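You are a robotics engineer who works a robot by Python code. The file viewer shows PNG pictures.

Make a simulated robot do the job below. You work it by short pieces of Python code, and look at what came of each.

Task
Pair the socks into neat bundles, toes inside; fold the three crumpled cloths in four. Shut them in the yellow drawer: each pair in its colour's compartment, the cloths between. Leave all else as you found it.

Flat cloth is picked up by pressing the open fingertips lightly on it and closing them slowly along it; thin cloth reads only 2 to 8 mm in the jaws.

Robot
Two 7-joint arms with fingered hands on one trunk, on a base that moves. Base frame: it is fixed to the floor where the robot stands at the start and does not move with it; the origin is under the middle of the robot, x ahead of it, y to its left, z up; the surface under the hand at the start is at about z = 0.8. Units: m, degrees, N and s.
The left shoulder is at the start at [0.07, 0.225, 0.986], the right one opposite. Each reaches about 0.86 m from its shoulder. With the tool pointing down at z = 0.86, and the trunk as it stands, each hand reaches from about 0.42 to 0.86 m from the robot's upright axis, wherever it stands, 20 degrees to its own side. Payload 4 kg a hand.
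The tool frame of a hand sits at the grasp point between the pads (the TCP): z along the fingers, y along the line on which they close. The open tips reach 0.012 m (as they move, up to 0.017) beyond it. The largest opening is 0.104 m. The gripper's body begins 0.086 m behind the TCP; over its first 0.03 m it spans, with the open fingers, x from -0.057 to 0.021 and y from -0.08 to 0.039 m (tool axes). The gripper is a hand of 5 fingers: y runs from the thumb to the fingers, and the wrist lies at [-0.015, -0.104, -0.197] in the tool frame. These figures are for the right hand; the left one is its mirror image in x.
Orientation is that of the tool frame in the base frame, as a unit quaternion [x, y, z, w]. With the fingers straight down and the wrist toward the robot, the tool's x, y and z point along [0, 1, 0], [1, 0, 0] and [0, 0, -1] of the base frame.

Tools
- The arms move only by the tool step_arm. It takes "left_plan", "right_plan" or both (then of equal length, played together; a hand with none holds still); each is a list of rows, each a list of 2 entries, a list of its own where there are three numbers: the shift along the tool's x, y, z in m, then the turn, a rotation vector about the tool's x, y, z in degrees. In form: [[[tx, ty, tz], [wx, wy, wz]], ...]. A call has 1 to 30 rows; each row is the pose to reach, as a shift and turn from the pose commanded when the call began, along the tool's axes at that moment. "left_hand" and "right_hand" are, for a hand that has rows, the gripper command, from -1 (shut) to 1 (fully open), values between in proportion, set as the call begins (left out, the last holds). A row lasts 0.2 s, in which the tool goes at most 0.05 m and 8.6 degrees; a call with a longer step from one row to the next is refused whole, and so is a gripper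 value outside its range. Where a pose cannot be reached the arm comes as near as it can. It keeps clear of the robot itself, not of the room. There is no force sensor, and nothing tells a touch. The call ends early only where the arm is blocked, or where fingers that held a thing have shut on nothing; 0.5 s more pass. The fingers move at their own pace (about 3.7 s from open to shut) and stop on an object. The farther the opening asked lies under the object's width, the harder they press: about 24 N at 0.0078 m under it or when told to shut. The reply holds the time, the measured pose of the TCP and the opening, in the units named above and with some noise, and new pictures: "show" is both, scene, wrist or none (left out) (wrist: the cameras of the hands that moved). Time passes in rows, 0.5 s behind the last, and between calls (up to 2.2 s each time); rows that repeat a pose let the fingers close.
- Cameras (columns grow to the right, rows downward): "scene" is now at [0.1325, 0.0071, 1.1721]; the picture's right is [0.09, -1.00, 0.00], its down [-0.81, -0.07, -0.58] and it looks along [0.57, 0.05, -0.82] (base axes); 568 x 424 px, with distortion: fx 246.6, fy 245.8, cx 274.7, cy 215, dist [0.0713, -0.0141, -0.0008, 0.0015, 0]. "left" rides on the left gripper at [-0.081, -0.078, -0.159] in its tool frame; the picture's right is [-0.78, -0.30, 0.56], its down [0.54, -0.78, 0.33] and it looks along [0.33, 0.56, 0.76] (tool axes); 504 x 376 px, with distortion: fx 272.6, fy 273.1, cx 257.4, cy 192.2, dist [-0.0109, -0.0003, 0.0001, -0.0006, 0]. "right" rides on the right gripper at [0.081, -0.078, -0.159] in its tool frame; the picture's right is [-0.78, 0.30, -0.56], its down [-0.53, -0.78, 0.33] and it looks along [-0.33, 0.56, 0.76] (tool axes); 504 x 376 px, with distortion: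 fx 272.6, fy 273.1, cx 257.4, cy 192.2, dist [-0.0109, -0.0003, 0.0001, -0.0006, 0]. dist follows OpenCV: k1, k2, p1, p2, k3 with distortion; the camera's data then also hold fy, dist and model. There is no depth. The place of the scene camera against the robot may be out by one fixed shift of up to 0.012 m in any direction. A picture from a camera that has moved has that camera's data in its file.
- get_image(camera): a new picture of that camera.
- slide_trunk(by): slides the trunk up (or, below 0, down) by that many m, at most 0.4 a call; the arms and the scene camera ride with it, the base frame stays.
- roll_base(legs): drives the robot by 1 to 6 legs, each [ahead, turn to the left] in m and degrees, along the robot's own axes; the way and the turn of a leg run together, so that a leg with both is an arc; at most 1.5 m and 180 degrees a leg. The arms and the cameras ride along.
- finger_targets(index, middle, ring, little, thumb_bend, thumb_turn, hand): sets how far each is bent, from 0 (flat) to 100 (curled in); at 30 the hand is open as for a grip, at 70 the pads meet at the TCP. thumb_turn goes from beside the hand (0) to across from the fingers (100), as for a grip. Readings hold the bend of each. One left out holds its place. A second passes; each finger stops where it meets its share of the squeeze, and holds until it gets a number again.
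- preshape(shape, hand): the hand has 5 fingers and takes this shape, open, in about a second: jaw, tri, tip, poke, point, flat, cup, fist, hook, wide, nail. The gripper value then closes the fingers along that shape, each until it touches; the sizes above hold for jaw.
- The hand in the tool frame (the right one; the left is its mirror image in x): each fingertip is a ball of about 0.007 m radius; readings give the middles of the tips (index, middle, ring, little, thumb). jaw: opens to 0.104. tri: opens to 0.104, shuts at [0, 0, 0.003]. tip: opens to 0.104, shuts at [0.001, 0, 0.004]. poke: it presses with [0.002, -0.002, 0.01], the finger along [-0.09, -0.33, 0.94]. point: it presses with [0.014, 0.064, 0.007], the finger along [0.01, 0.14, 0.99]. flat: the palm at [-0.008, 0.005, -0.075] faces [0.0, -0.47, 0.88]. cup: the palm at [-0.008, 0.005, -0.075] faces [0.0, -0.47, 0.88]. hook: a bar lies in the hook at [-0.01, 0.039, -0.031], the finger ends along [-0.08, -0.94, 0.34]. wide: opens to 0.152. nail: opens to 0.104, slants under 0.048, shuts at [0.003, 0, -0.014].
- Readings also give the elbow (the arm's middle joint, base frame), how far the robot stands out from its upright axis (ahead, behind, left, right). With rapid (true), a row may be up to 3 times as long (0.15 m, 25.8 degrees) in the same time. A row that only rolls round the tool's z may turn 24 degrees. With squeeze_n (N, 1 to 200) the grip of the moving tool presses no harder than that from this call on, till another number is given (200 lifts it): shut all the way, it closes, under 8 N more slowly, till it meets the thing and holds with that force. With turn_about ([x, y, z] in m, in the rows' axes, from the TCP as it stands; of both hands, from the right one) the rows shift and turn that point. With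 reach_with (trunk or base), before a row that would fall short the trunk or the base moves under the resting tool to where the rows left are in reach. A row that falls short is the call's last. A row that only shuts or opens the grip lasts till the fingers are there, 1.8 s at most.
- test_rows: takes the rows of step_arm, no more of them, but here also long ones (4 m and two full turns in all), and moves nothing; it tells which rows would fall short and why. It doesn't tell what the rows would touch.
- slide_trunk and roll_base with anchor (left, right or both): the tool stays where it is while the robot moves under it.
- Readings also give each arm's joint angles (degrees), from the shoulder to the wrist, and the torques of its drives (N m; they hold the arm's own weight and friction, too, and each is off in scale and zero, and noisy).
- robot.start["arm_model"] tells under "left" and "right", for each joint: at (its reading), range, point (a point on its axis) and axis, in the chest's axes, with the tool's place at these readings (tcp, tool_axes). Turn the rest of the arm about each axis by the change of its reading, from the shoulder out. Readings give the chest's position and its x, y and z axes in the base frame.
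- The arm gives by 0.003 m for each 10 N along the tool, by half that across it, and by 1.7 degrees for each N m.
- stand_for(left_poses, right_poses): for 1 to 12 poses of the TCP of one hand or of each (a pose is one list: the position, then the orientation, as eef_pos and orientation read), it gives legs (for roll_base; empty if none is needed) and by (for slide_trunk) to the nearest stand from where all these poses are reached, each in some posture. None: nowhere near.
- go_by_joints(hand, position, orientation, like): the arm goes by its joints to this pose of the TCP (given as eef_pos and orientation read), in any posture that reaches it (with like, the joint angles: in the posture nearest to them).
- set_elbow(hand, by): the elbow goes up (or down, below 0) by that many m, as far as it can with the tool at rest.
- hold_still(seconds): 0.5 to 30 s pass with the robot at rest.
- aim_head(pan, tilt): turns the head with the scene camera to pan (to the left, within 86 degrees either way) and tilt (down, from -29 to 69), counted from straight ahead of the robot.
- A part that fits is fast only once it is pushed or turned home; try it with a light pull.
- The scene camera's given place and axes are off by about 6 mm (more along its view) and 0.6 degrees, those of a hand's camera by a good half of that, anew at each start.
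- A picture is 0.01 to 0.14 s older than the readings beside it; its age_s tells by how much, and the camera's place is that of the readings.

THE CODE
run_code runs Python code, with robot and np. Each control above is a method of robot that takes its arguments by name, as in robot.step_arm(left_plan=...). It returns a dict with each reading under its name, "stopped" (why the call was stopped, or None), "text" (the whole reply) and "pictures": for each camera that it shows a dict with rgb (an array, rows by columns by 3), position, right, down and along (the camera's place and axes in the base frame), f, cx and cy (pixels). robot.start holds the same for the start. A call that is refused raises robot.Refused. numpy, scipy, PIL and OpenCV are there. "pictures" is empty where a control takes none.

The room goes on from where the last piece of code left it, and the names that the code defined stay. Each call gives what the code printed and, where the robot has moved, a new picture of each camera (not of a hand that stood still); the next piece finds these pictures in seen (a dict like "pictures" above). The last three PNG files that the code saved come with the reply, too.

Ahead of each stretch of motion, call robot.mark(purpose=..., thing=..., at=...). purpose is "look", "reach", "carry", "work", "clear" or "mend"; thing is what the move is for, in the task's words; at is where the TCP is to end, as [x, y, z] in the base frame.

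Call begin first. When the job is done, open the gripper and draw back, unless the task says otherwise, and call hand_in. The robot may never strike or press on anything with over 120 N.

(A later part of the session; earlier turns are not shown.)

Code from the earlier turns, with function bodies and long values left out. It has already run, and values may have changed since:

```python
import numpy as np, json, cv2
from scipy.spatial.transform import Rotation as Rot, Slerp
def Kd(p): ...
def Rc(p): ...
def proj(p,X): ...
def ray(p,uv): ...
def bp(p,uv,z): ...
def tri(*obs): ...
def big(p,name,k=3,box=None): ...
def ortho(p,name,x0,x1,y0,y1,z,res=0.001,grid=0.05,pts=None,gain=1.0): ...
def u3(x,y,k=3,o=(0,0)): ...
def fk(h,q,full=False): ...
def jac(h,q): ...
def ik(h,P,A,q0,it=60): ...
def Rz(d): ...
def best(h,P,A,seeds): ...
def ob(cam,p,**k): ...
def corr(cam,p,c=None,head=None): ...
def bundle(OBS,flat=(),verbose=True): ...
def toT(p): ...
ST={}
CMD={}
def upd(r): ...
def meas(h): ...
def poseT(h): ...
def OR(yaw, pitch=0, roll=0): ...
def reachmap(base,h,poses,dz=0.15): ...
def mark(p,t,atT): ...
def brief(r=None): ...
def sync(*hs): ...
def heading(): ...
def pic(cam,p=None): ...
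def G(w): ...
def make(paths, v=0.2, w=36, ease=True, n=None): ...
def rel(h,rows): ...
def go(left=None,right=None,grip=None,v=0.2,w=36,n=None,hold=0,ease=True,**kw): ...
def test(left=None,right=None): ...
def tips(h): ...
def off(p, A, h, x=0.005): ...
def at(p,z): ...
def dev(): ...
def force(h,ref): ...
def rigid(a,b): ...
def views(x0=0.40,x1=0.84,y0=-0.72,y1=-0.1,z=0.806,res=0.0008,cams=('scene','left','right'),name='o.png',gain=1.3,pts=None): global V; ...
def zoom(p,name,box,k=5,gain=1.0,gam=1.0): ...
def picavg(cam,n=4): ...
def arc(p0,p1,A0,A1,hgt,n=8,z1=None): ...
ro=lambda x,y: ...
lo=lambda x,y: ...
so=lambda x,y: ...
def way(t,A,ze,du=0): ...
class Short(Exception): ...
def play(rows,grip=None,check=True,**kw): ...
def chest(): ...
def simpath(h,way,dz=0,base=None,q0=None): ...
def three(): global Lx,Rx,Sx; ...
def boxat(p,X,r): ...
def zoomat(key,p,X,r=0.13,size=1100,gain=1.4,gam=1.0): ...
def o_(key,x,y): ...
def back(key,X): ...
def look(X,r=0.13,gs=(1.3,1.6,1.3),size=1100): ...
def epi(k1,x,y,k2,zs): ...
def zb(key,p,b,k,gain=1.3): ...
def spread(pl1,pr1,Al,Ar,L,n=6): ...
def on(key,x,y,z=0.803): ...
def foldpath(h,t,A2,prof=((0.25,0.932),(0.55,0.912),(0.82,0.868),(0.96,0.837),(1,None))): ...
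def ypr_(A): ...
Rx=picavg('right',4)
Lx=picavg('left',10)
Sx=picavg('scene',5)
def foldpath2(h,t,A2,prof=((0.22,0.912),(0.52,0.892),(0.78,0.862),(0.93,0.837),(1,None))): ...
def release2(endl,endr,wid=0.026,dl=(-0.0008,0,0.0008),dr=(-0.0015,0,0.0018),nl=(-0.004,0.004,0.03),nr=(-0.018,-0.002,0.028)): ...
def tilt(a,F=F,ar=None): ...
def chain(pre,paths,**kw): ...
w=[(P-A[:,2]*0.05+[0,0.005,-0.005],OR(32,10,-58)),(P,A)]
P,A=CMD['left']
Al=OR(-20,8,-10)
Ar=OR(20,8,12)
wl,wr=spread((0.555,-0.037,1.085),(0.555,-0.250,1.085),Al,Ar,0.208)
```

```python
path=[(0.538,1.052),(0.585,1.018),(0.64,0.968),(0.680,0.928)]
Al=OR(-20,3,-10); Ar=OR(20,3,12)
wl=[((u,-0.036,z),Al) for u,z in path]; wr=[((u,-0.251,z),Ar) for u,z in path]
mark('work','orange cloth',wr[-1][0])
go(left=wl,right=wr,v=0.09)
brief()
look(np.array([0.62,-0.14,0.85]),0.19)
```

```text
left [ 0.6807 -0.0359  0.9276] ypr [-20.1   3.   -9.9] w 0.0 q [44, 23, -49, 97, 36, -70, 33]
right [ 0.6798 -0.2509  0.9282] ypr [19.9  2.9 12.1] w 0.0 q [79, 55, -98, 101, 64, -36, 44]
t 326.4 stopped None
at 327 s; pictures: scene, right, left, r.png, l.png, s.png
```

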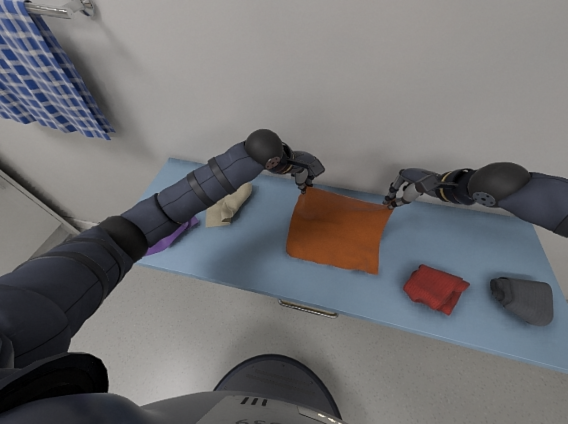

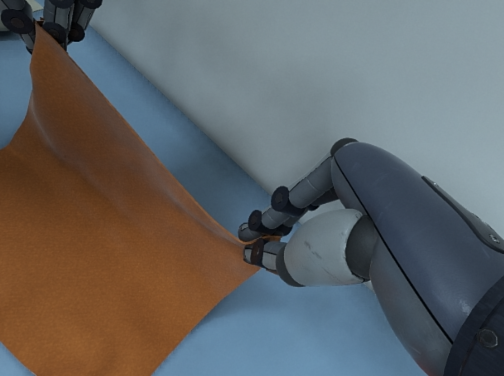

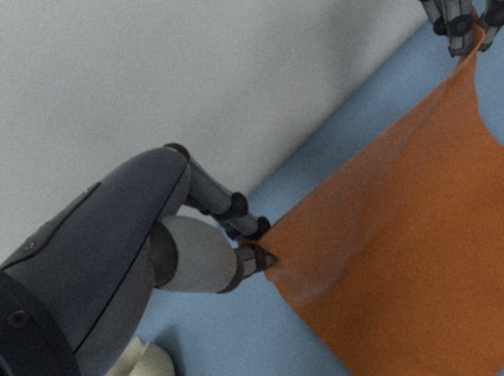

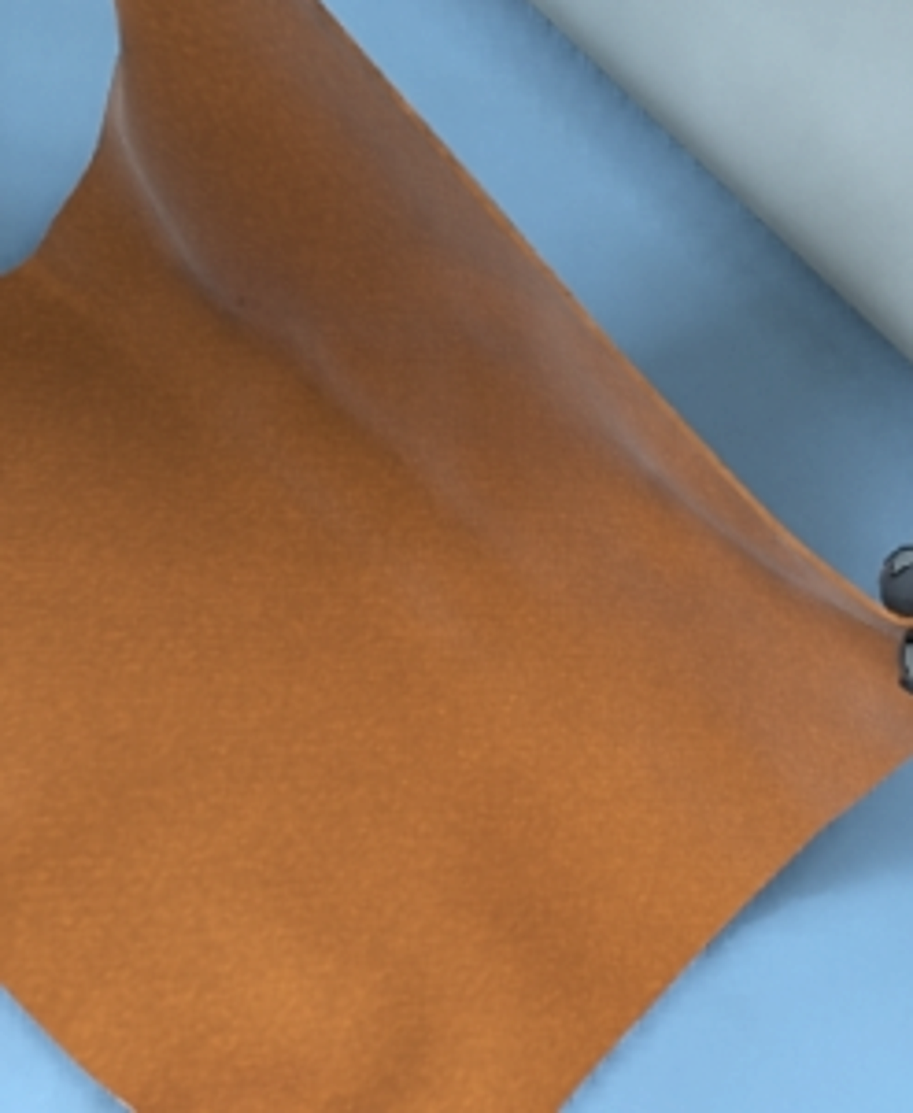

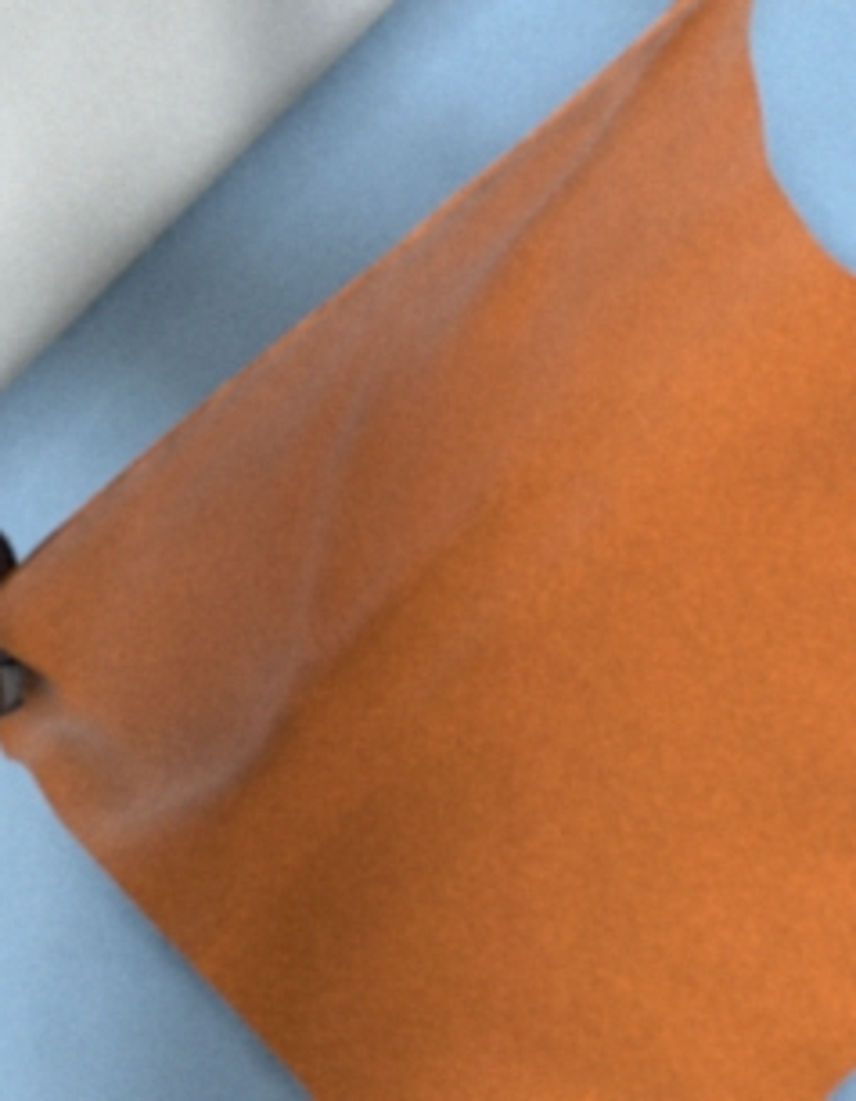

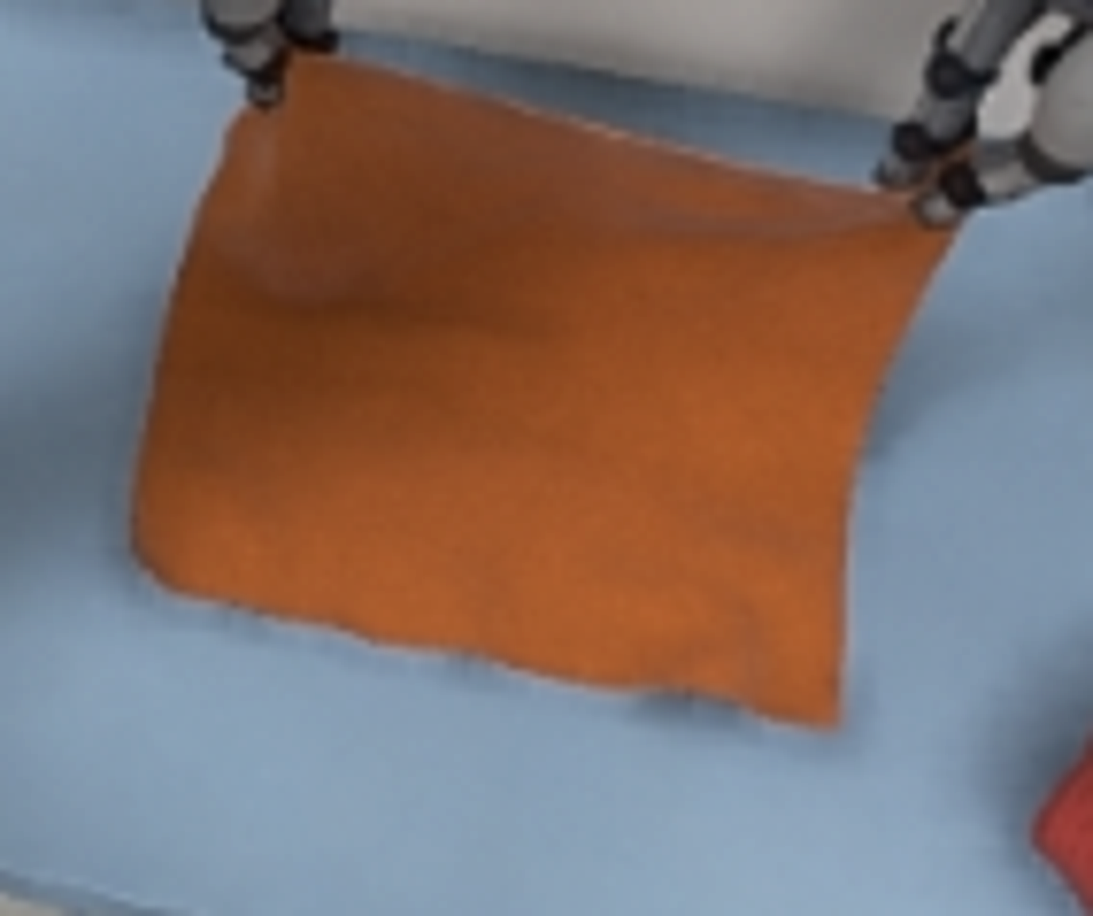

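```python
print(on('s',135,545),on('s',170,592),on('s',840,730),on('s',400,645),on('s',600,688),on('s',165,320),on('s',850,500))
Sx=picavg('scene',10)
zoomat('a',Sx,np.array([0.54,-0.02,0.803]),0.05,700,1.5)
zoomat('r',Rx,CMD['left'][0],0.045,700,1.7); zoomat('l',Lx,CMD['right'][0],0.045,700,1.8)
print(back('r',tips('left')[[0,1,4]]),back('l',tips('right')[[0,1,4]]))
```

```text
[ 0.5513251  -0.01577732  0.803     ] [ 0.53598703 -0.03182936  0.803     ] [ 0.54071142 -0.26178227  0.803     ] [ 0.53537384 -0.11417735  0.803     ] [ 0.53615638 -0.18283122  0.803     ] [ 0.6508774  -0.00673593  0.803     ] [ 0.63244671 -0.26568166  0.803     ]
[[377. 348.]
 [368. 288.]
 [263. 301.]] [[372. 379.]
 [408. 280.]
 [523. 318.]]
at 327 s; pictures: a.png, r.png, l.png
```

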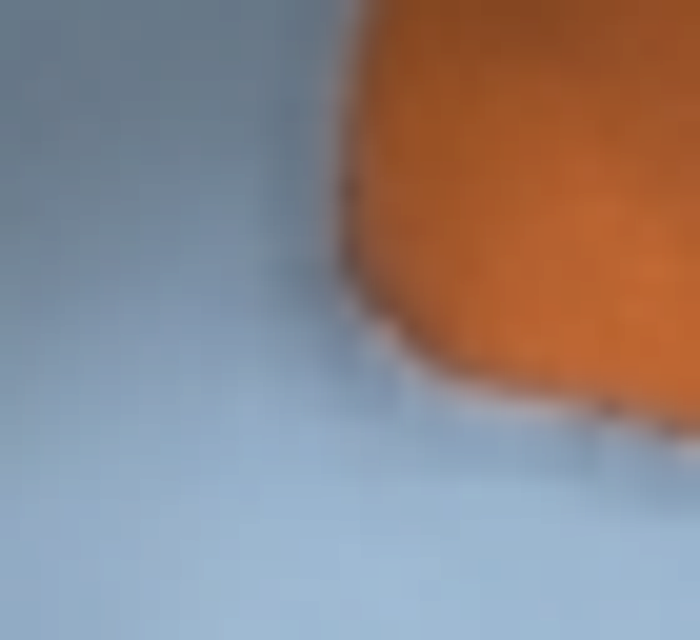

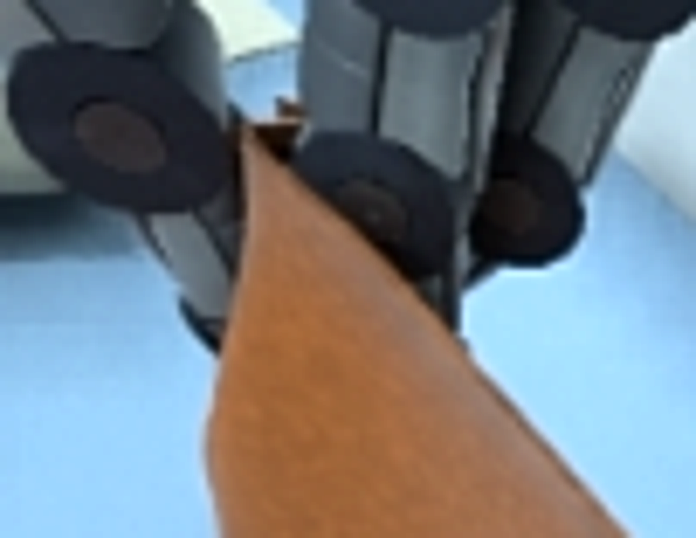

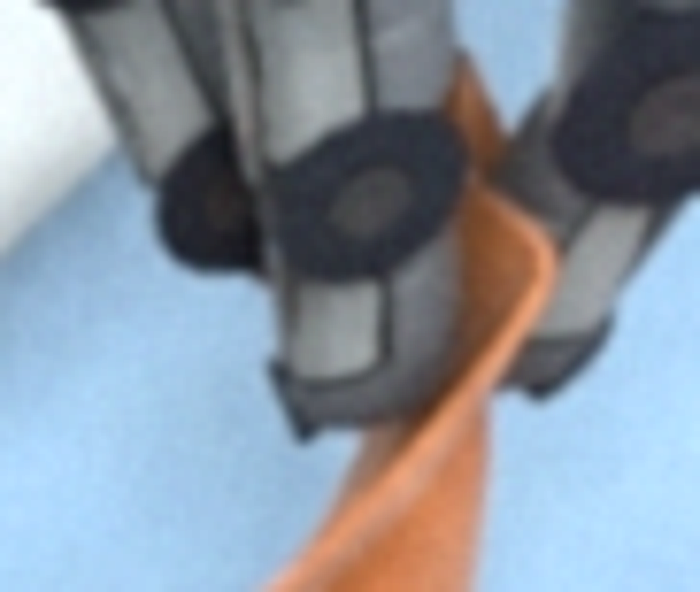

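```python
mark('work','orange cloth',(0.712,-0.255,0.93))
go(left=[((0.712,-0.041,0.93),Al)],right=[((0.712,-0.256,0.93),Ar)],v=0.06)
Sx=picavg('scene',10)
zoomat('s',Sx,np.array([0.62,-0.14,0.81]),0.18,1100,1.4)
zoomat('a',Sx,np.array([0.57,-0.02,0.803]),0.05,700,1.5)
```

```text
at 328 s; pictures: scene, right, left, s.png, a.png
```

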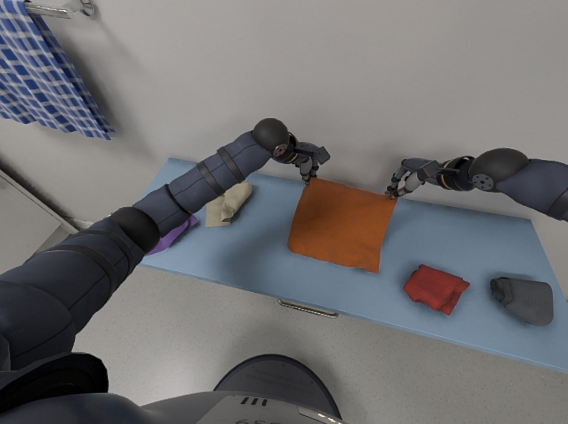

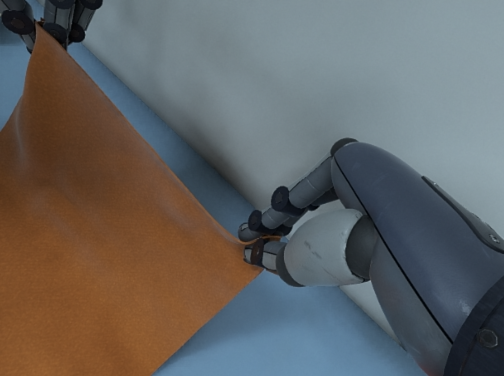

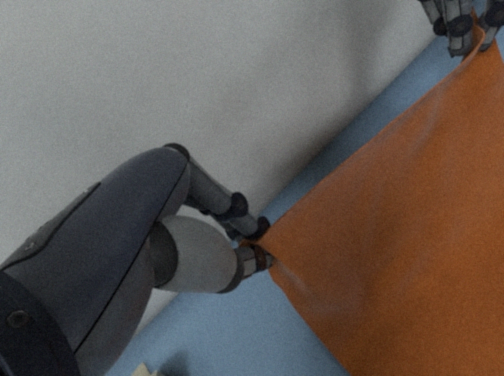

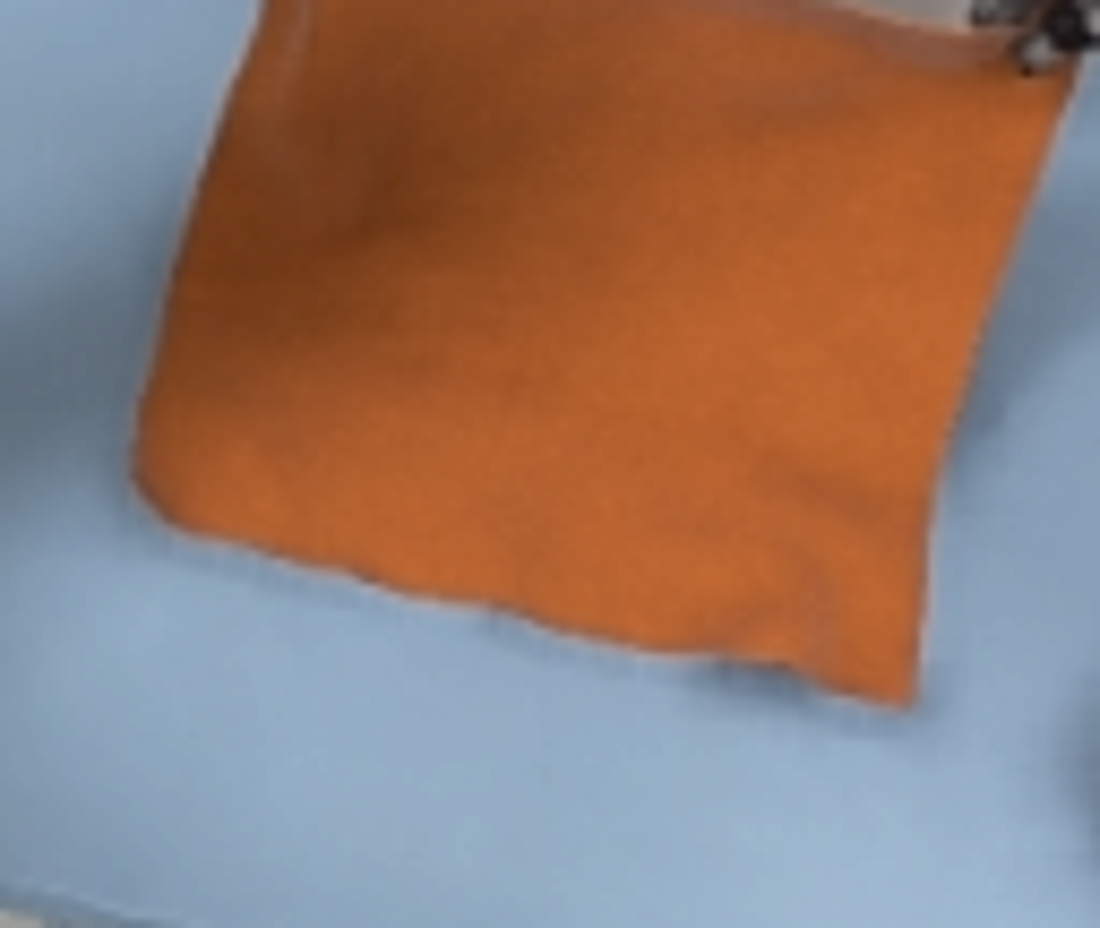

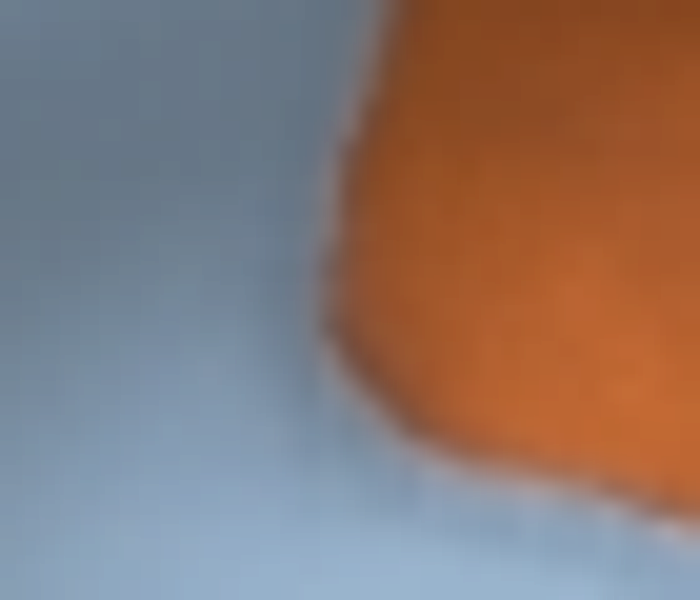

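```python
print(on('s',135,475),on('s',175,527),on('s',915,710),on('s',450,600),on('s',170,290),on('s',932,520))
prof=[(0.680,0.907),(0.640,0.887),(0.605,0.858),(0.585,0.836),(0.575,0.8225)]
sll=Slerp([0,1],Rot.from_matrix([Al,OR(-14,38,0)])); slr=Slerp([0,1],Rot.from_matrix([Ar,OR(14,38,0)])); ks=[0.2,0.5,0.78,0.94,1]
wl=[((u+0.001*k,-0.041+0.009*k,z),sll(k).as_matrix()) for (u,z),k in zip(prof,ks)]
wr=[((u-0.002*k,-0.256+0.009*k,z),slr(k).as_matrix()) for (u,z),k in zip(prof,ks)]
mark('work','orange cloth',wr[-1][0])
go(left=wl,right=wr,v=0.09,w=24)
brief(); dev()
look(np.array([0.61,-0.14,0.81]),0.17)
```

```text
[ 0.56603606 -0.01602556  0.803     ] [ 0.5505171 -0.0325159  0.803    ] [ 0.54428883 -0.26244723  0.803     ] [ 0.54623434 -0.12192504  0.803     ] [ 0.64040231 -0.01295277  0.803     ] [ 0.61181682 -0.26803114  0.803     ]
left [ 0.5768 -0.032   0.8217] ypr [-13.8  37.7   0. ] w 0.0 q [0, 22, -47, 108, -48, -38, 67]
right [ 0.5728 -0.2469  0.8224] ypr [13.8 38.   0.2] w 0.0 q [24, 56, -80, 114, -54, -52, 109]
t 330.6 stopped None
left dev mm [ 0.8  0.  -0.8] deg [0.09 0.27 0.18] w 0.0 tau [3.76, 1.08, 2.53, 7.33, -0.56, 0.16, 0.17] bend [70.0, 71.0, 100.0, 100.0, 70.0, 100.0]
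right dev mm [-0.2  0.1 -0.1] deg [ 0.16 -0.   -0.08] w 0.0 tau [6.76, 6.3, 3.57, 3.57, -0.87, -0.48, -0.01] bend [70.0, 71.0, 100.0, 100.0, 70.0, 100.0]
at 331 s; pictures: scene, right, left, r.png, l.png, s.png
```

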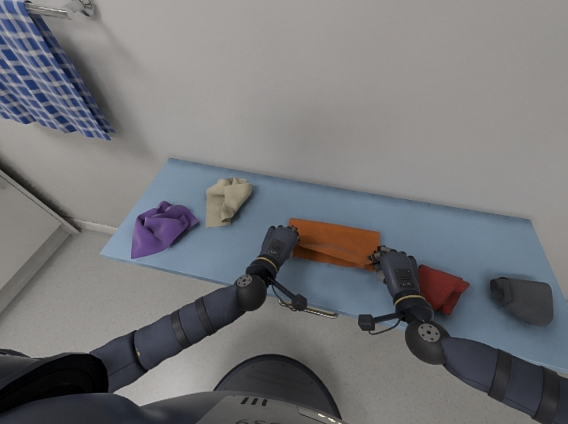

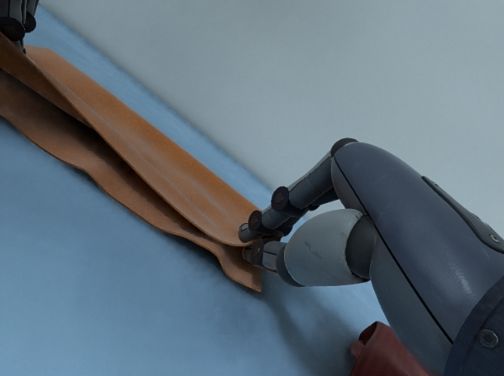

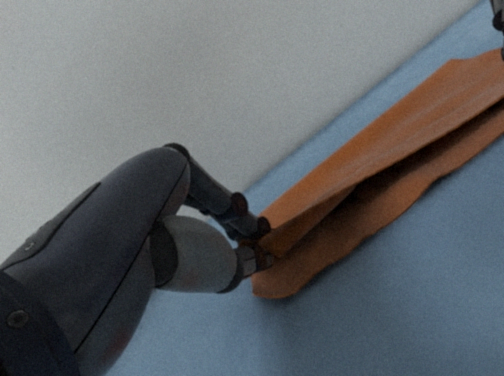

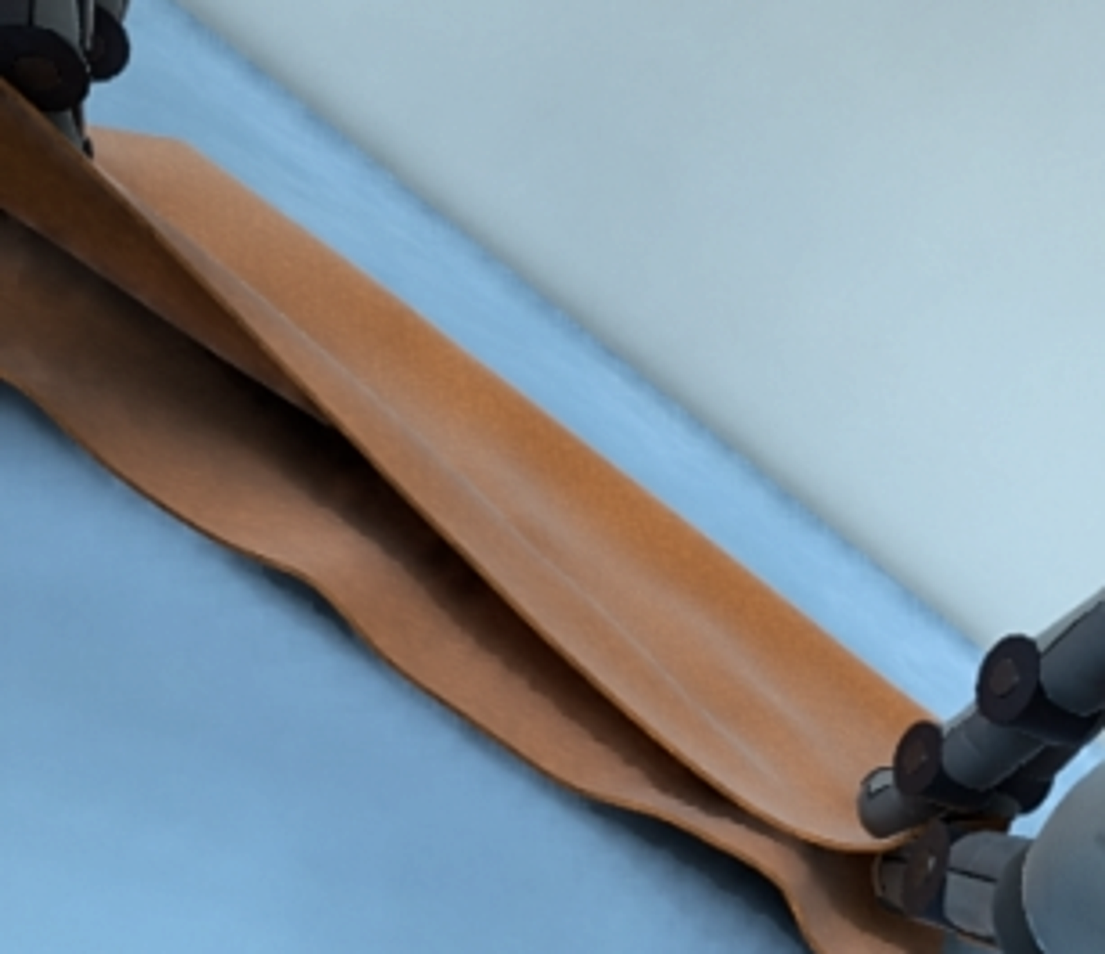

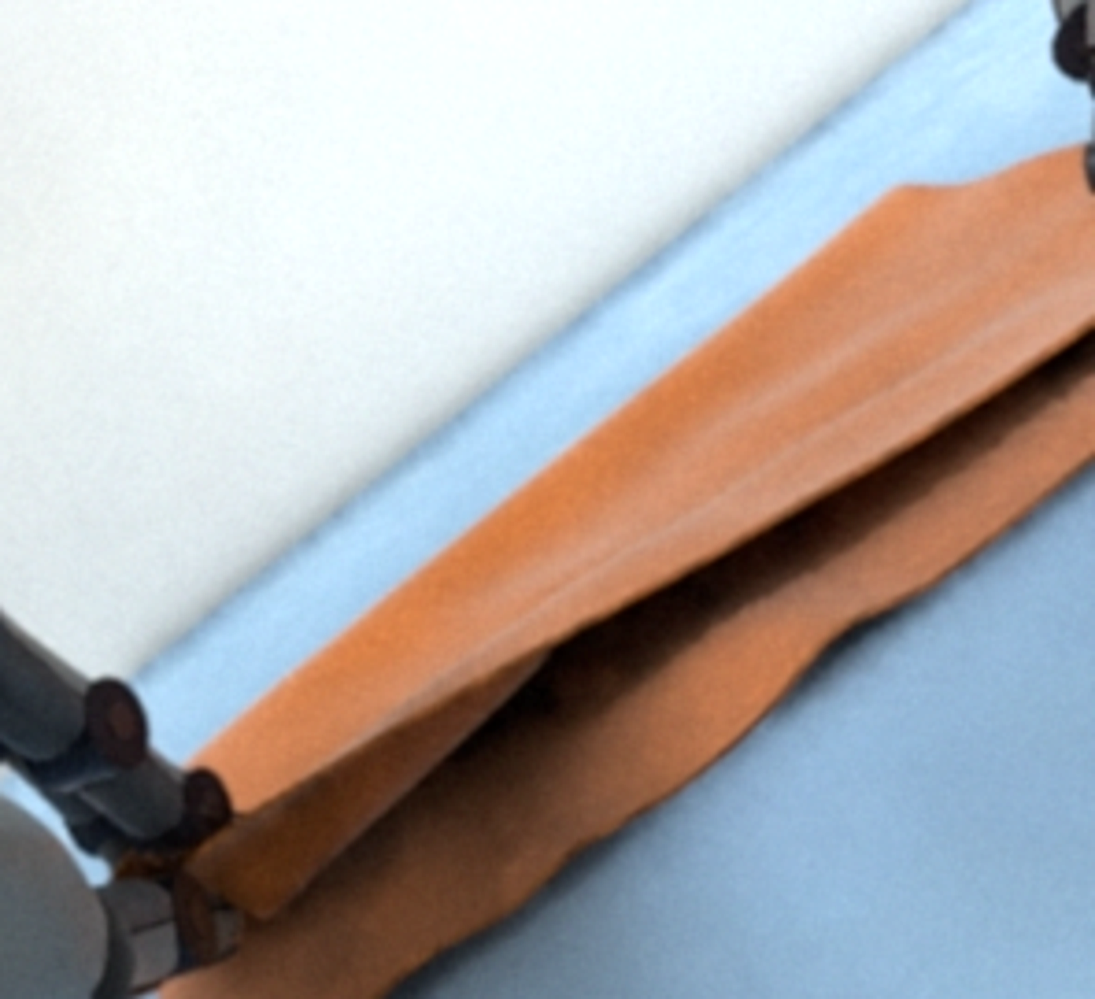

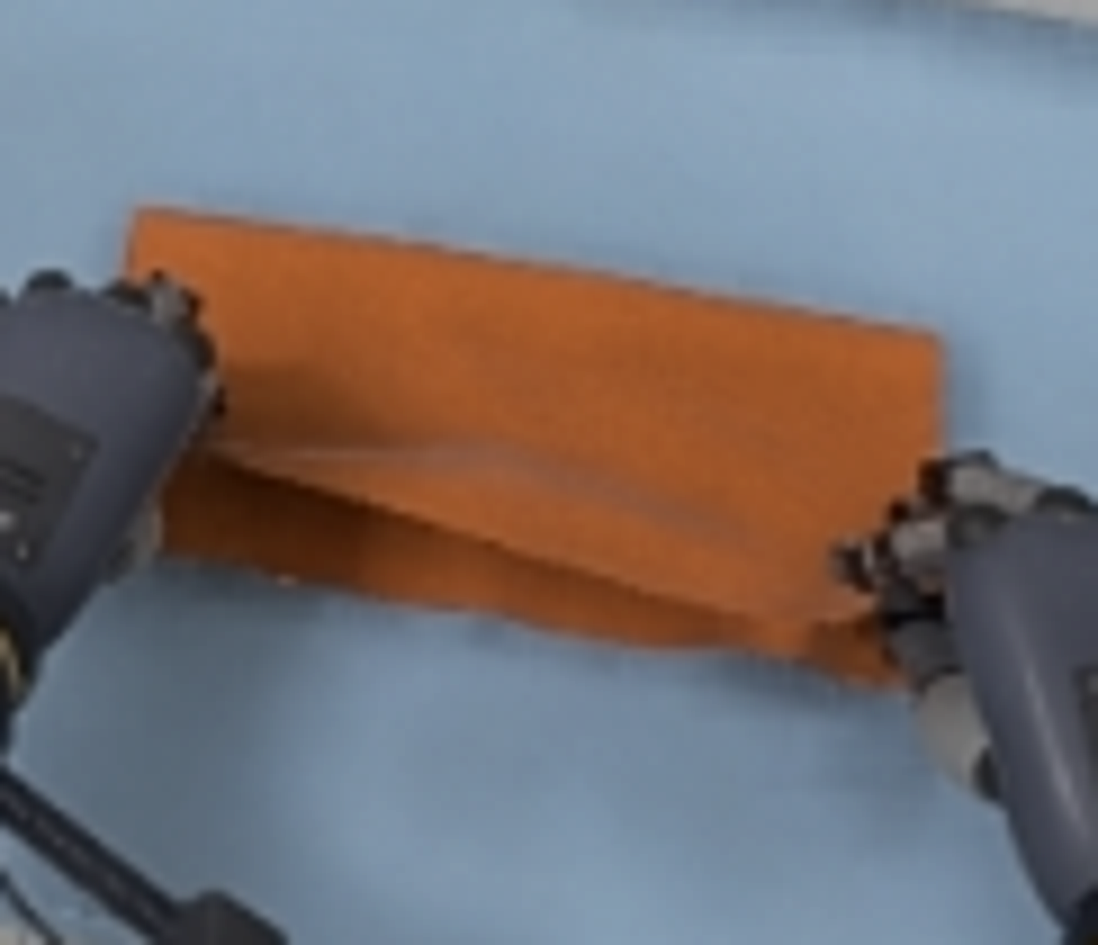

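```python
print('fold',tri(o_('s',138,208),o_('r',180,142)),tri(o_('s',941,336),o_('l',900,186)),on('s',540,263,0.808))
print('lower',on('s',200,565),on('s',450,612),on('s',650,648),on('s',890,690))
epi('s',500,545,'rl',[0.812,0.816,0.82,0.824,0.828])
epi('s',740,615,'rl',[0.812,0.816,0.82,0.824])
epi('s',280,480,'rl',[0.82,0.824,0.828,0.832])
```

```text
fold (array([ 0.6554, -0.0038,  0.8136]), [0.0014, 0.0014]) (array([ 0.6669, -0.2651,  0.8129]), [0.0029, 0.0029]) [ 0.67028641 -0.13795347  0.808     ]
lower [ 0.53785886 -0.04871315  0.803     ] [ 0.54072431 -0.12452007  0.803     ] [ 0.54357643 -0.18323907  0.803     ] [ 0.54739061 -0.25144678  0.803     ]
[ 0.562 -0.136  0.812] [('r', [388.0, 525.0]), ('l', [714.0, 583.0])]
[ 0.56  -0.135  0.816] [('r', [389.0, 507.0]), ('l', [707.0, 569.0])]
[ 0.558 -0.135  0.82 ] [('r', [390.0, 488.0]), ('l', [700.0, 555.0])]
[ 0.555 -0.134  0.824] [('r', [391.0, 469.0]), ('l', [693.0, 539.0])]
[ 0.553 -0.134  0.828] [('r', [392.0, 449.0]), ('l', [685.0, 524.0])]
[ 0.556 -0.206  0.812] [('r', [700.0, 781.0]), ('l', [1102.0, 308.0])]
[ 0.554 -0.205  0.816] [('r', [705.0, 766.0]), ('l', [1100.0, 290.0])]
[ 0.552 -0.204  0.82 ] [('r', [710.0, 750.0]), ('l', [1098.0, 271.0])]
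[ 0.55  -0.203  0.824] [('r', [715.0, 734.0]), ('l', [1095.0, 251.0])]
[ 0.563 -0.067  0.82 ] [('r', [83.0, 234.0]), ('l', [365.0, 792.0])]
[ 0.561 -0.067  0.824] [('r', [80.0, 212.0]), ('l', [354.0, 780.0])]
[ 0.559 -0.067  0.828] [('r', [77.0, 188.0]), ('l', [343.0, 769.0])]
[ 0.557 -0.067  0.832] [('r', [74.0, 164.0]), ('l', [332.0, 756.0])]
at 331 s; pictures: none, as the robot has not moved
```

```python
mark('clear','orange cloth',(0.59,-0.27,0.905))
release2(((0.555,0.02,0.91),OR(-62,12,0)),((0.59,-0.27,0.905),OR(55,14,0)),wid=0.03,dl=(-0.002,0,0.0018),dr=(-0.0015,0,0.0018),nl=(-0.021,0.002,0.028),nr=(-0.018,-0.002,0.028))
brief()
look(np.array([0.60,-0.14,0.81]),0.17)
views(0.49,0.72,-0.30,0.04,0.805,0.0006)
```

```text
left [0.5558 0.0202 0.9097] ypr [-61.9  12.3   0.2] w 0.0291 q [59, 55, -83, 116, 68, -33, -2]
right [ 0.5905 -0.2696  0.9056] ypr [55.1 14.2  0.2] w 0.0307 q [108, 58, -146, 112, 41, 3, 42]
t 333.9 stopped None
at 334 s; pictures: scene, right, left, l.png, s.png, o.png
```

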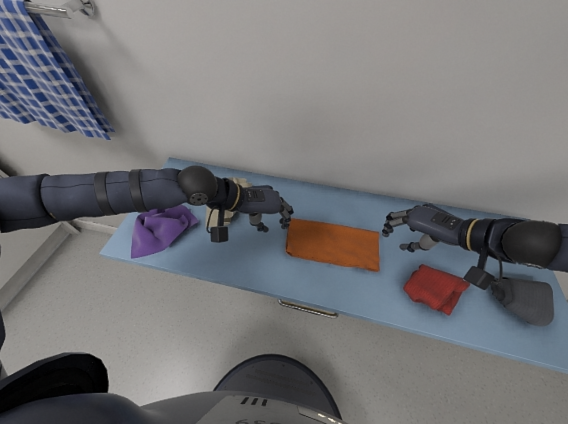

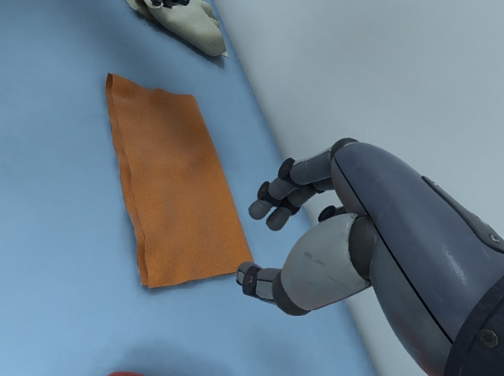

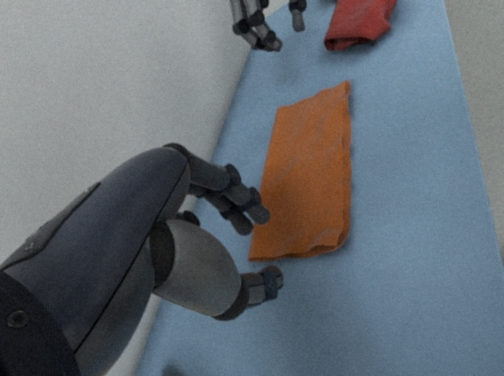

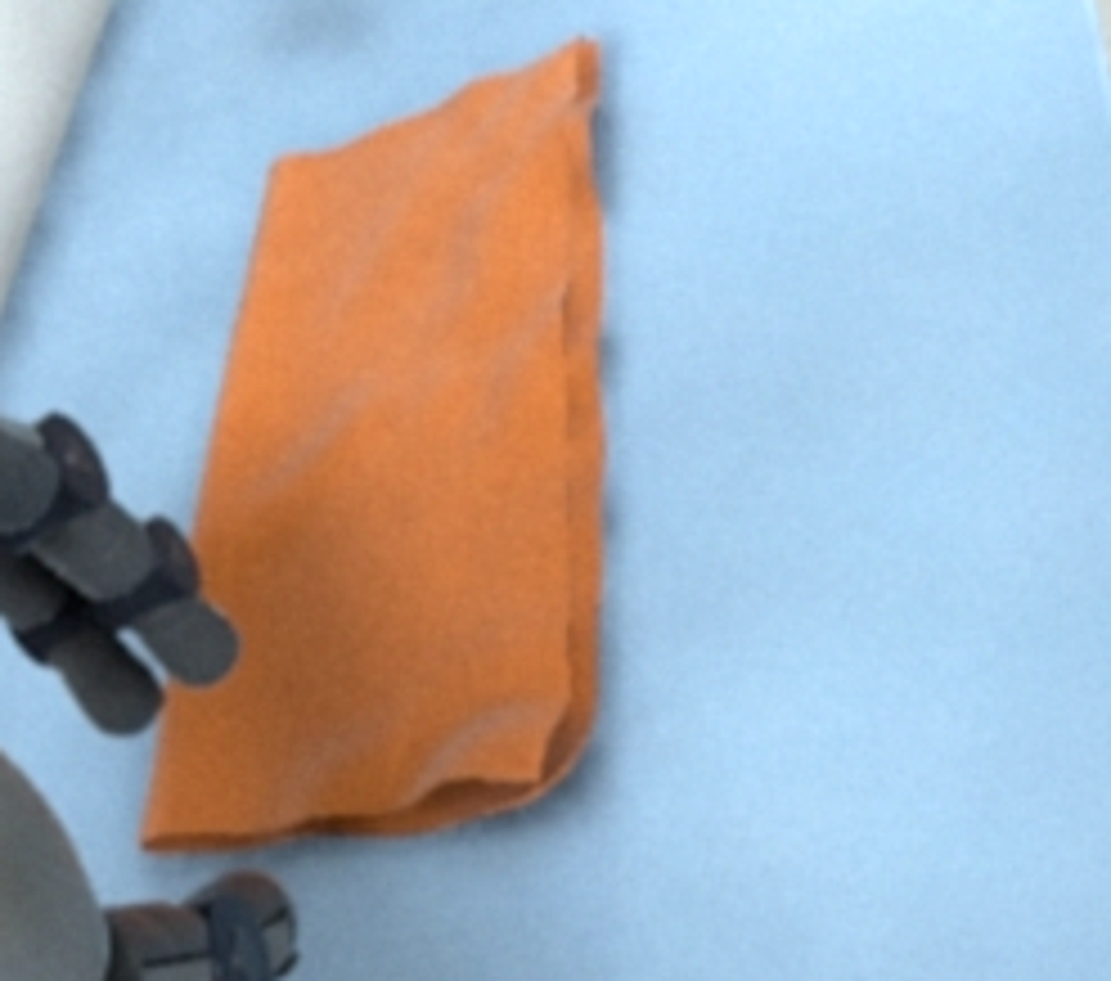

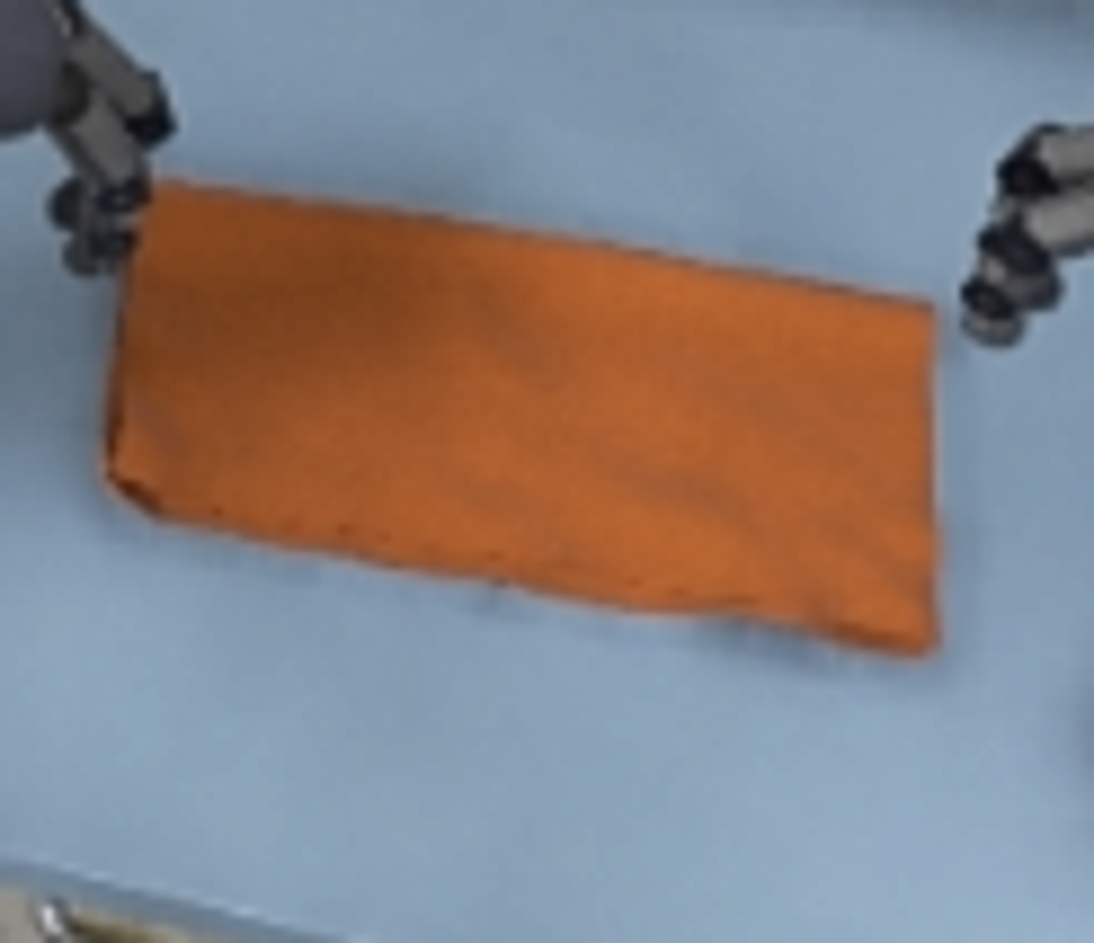

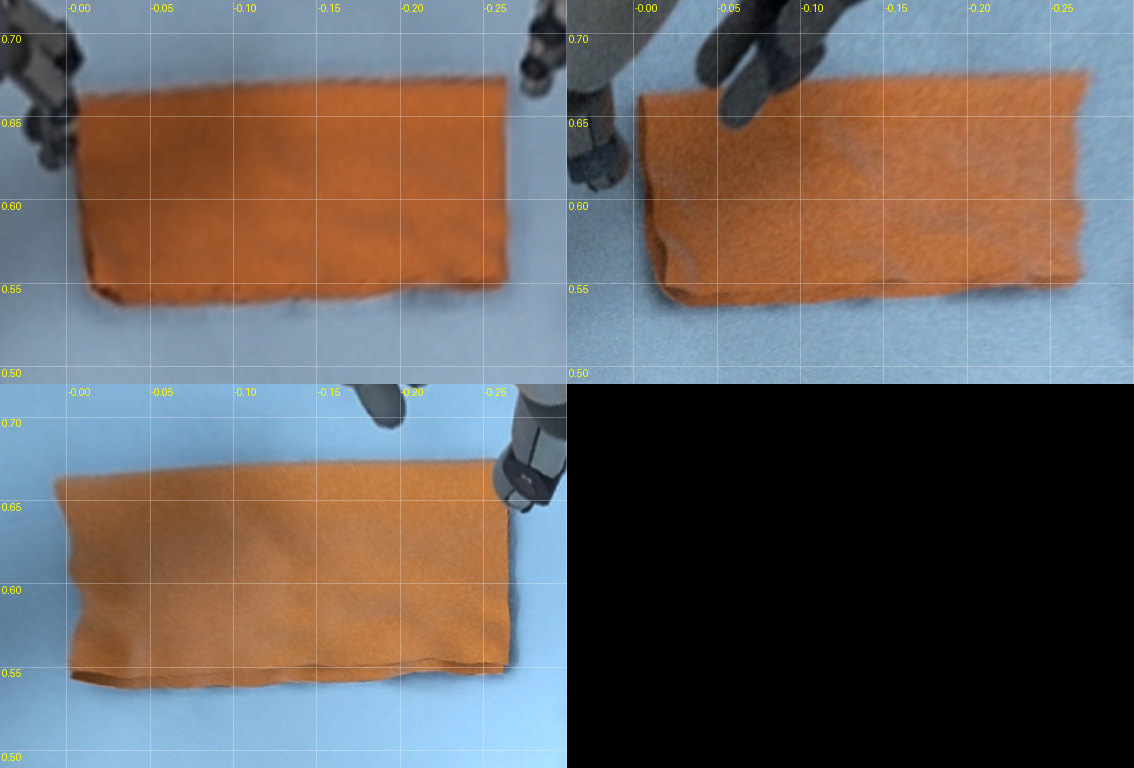

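```python
Al=OR(-88,0.7,0); Ar=OR(92,1.2,8)
PL=np.array([0.570,-0.138,0.8110]); PR=np.array([0.657,-0.1345,0.8112])
wl=[(at(PL,0.87)+[-0.006,0.035,0],OR(-84,2,2)),(at(PL,0.832),Al),(PL,Al)]
wr=[(at(PR,0.87)+[0.002,-0.03,0],OR(88,2,8)),(at(PR,0.832),Ar),(PR,Ar)]
fl=[(at(PL,0.94),Al),(PL+[-0.07,-0.14,0.012],OR(-88,-20,6))]; fr=[(at(PR,0.94),Ar),(PR+[-0.07,-0.14,0.012],OR(92,28,6))]
test(left=wl+fl,right=wr+fr)
print(simpath('left',wl+fl)); print(simpath('right',wr+fr)); print(ST['right_elbow'] if 'right_elbow' in ST else [k for k in ST if 'elbow' in k])
```

```text
every row is in reach
left fingertips at the last pose, as now bent (base frame): [[0.55, -0.169, 0.811], [0.566, -0.165, 0.813], [0.574, -0.156, 0.879], [0.585, -0.155, 0.887], [0.546, -0.127, 0.828]]
right fingertips at the last pose, as now bent (base frame): [[0.621, -0.107, 0.831], [0.638, -0.101, 0.829], [0.674, -0.146, 0.866], [0.687, -0.146, 0.87], [0.641, -0.143, 0.81]]
[(0, [66, 28, -89, 97, 78, -45, -20]), (0, [64, 19, -90, 85, 84, -45, -30]), (0, [62, 18, -91, 82, 84, -43, -32]), (0, [74, 21, -86, 94, 88, -53, -21]), (0, [70, -15, -103, 70, 69, -59, -2])]
[(0, [97, 19, -143, 68, -1, 44, 87]), (0, [91, 13, -142, 60, -2, 46, 86]), (0, [88, 13, -142, 57, -2, 46, 84]), (0, [106, 16, -144, 71, -2, 48, 93]), (0, [77, 44, -129, 65, 5, 63, 54])]
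[0.488, -0.468, 1.277]
at 334 s; pictures: scene
```

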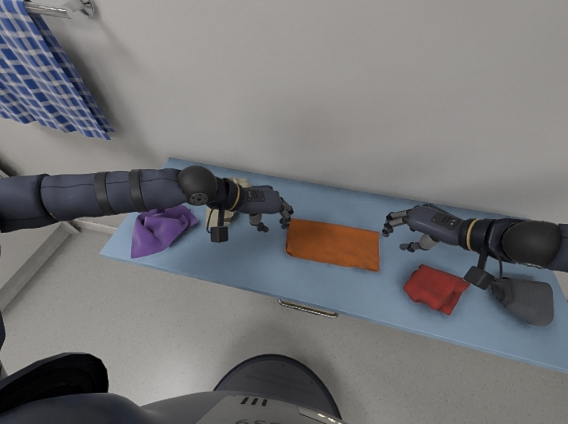

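```python
later=[((0.58,-0.25,0.91),OR(70,10,0)),((0.56,-0.10,0.93),OR(55,22,0)),((0.56,-0.02,0.915),OR(10,3,50)),((0.557,0.02,0.907),OR(0,3,55)),((0.555,-0.05,1.0),OR(10,5,35)),((0.555,-0.12,1.085),OR(20,8,12)),((0.68,-0.12,0.93),OR(20,3,12)),((0.575,-0.12,0.8225),OR(14,38,0)),((0.59,-0.15,0.905),OR(55,14,0))]
for x in simpath('right',wr+fr+later): print(x)
q0=[60,62,-78,115,75,-28,-15]
print()
for x in simpath('right',wr+fr+later,q0=q0): print(x)
```

```text
(0, [97, 19, -143, 68, -1, 44, 87])
(0, [91, 13, -142, 60, -2, 46, 86])
(0, [88, 13, -142, 57, -2, 46, 84])
(0, [106, 16, -144, 71, -2, 48, 93])
(0, [77, 44, -129, 65, 5, 63, 54])
(0, [109, 52, -145, 108, -14, 14, 92])
(0, [94, 43, -128, 122, -10, -26, 98])
(0, [66, 38, -103, 113, 1, -29, 132])
(0, [54, 32, -94, 112, -9, -41, 138])
(0, [86, 41, -104, 127, 27, -47, 115])
(0, [113, 45, -110, 133, 55, -54, 89])
(0, [95, 32, -119, 99, 50, -33, 79])
(0, [54, 32, -116, 110, -37, -79, 113])
(0, [100, 42, -135, 114, 1, -15, 91])

(0, [67, 31, -82, 68, 112, -62, -60])
(0, [65, 24, -83, 60, 111, -62, -66])
(0, [63, 22, -83, 57, 111, -62, -68])
(0, [74, 29, -82, 71, 112, -68, -55])
(0, [45, 47, -67, 65, 138, -71, -101])
(0, [61, 64, -82, 108, 103, -37, -42])
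(0, [48, 49, -74, 122, 35, -34, 29])
(0, [28, 32, -56, 113, 31, -39, 72])
(0, [17, 21, -51, 112, 11, -42, 82])
(0, [38, 32, -52, 127, 32, -69, 73])
(0, [58, 37, -50, 133, 48, -89, 60])
(0, [50, 31, -57, 99, 42, -64, 42])
(0, [8, 30, -59, 110, -50, -48, 79])
(0, [65, 52, -90, 114, 50, -29, 22])
at 334 s; pictures: none, as the robot has not moved
```

```python
mark('reach','orange cloth',PL)
go(left=wl,right=wr,grip={'left':0.043,'right':0.043},v=0.13)
brief(); dev(); print(tips('left').round(4)[[0,1,4]],tips('right').round(4)[[0,1,4]])
```

```text
left [ 0.5704 -0.1388  0.8134] ypr [-87.8   0.7  -0.1] w 0.0422 q [62, 18, -90, 82, 84, -44, -32]
right [ 0.6564 -0.1343  0.813 ] ypr [91.8  1.2  8. ] w 0.0426 q [84, 17, -130, 57, -18, 47, 93]
t 336.2 stopped None
left dev mm [ 0.4 -0.8  2.4] deg [0.02 0.1  0.21] w 0.0422 tau [9.95, -0.1, 5.07, 2.61, -0.12, 0.13, 0.21] bend [53.0, 53.0, 95.0, 96.0, 54.0, 100.0]
right dev mm [-0.6  0.2  1.8] deg [ 0.03  0.05 -0.18] w 0.0426 tau [16.73, 0.55, 3.08, -1.75, 0.36, 0.03, 0.07] bend [54.0, 54.0, 95.0, 96.0, 54.0, 100.0]
[[ 0.5638 -0.1678  0.81  ]
 [ 0.5796 -0.1681  0.8095]
 [ 0.5689 -0.1081  0.8099]] [[ 0.6458 -0.1064  0.8113]
 [ 0.6643 -0.1059  0.8084]
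 [ 0.6571 -0.1646  0.8101]]
at 336 s; pictures: scene, right, left
```

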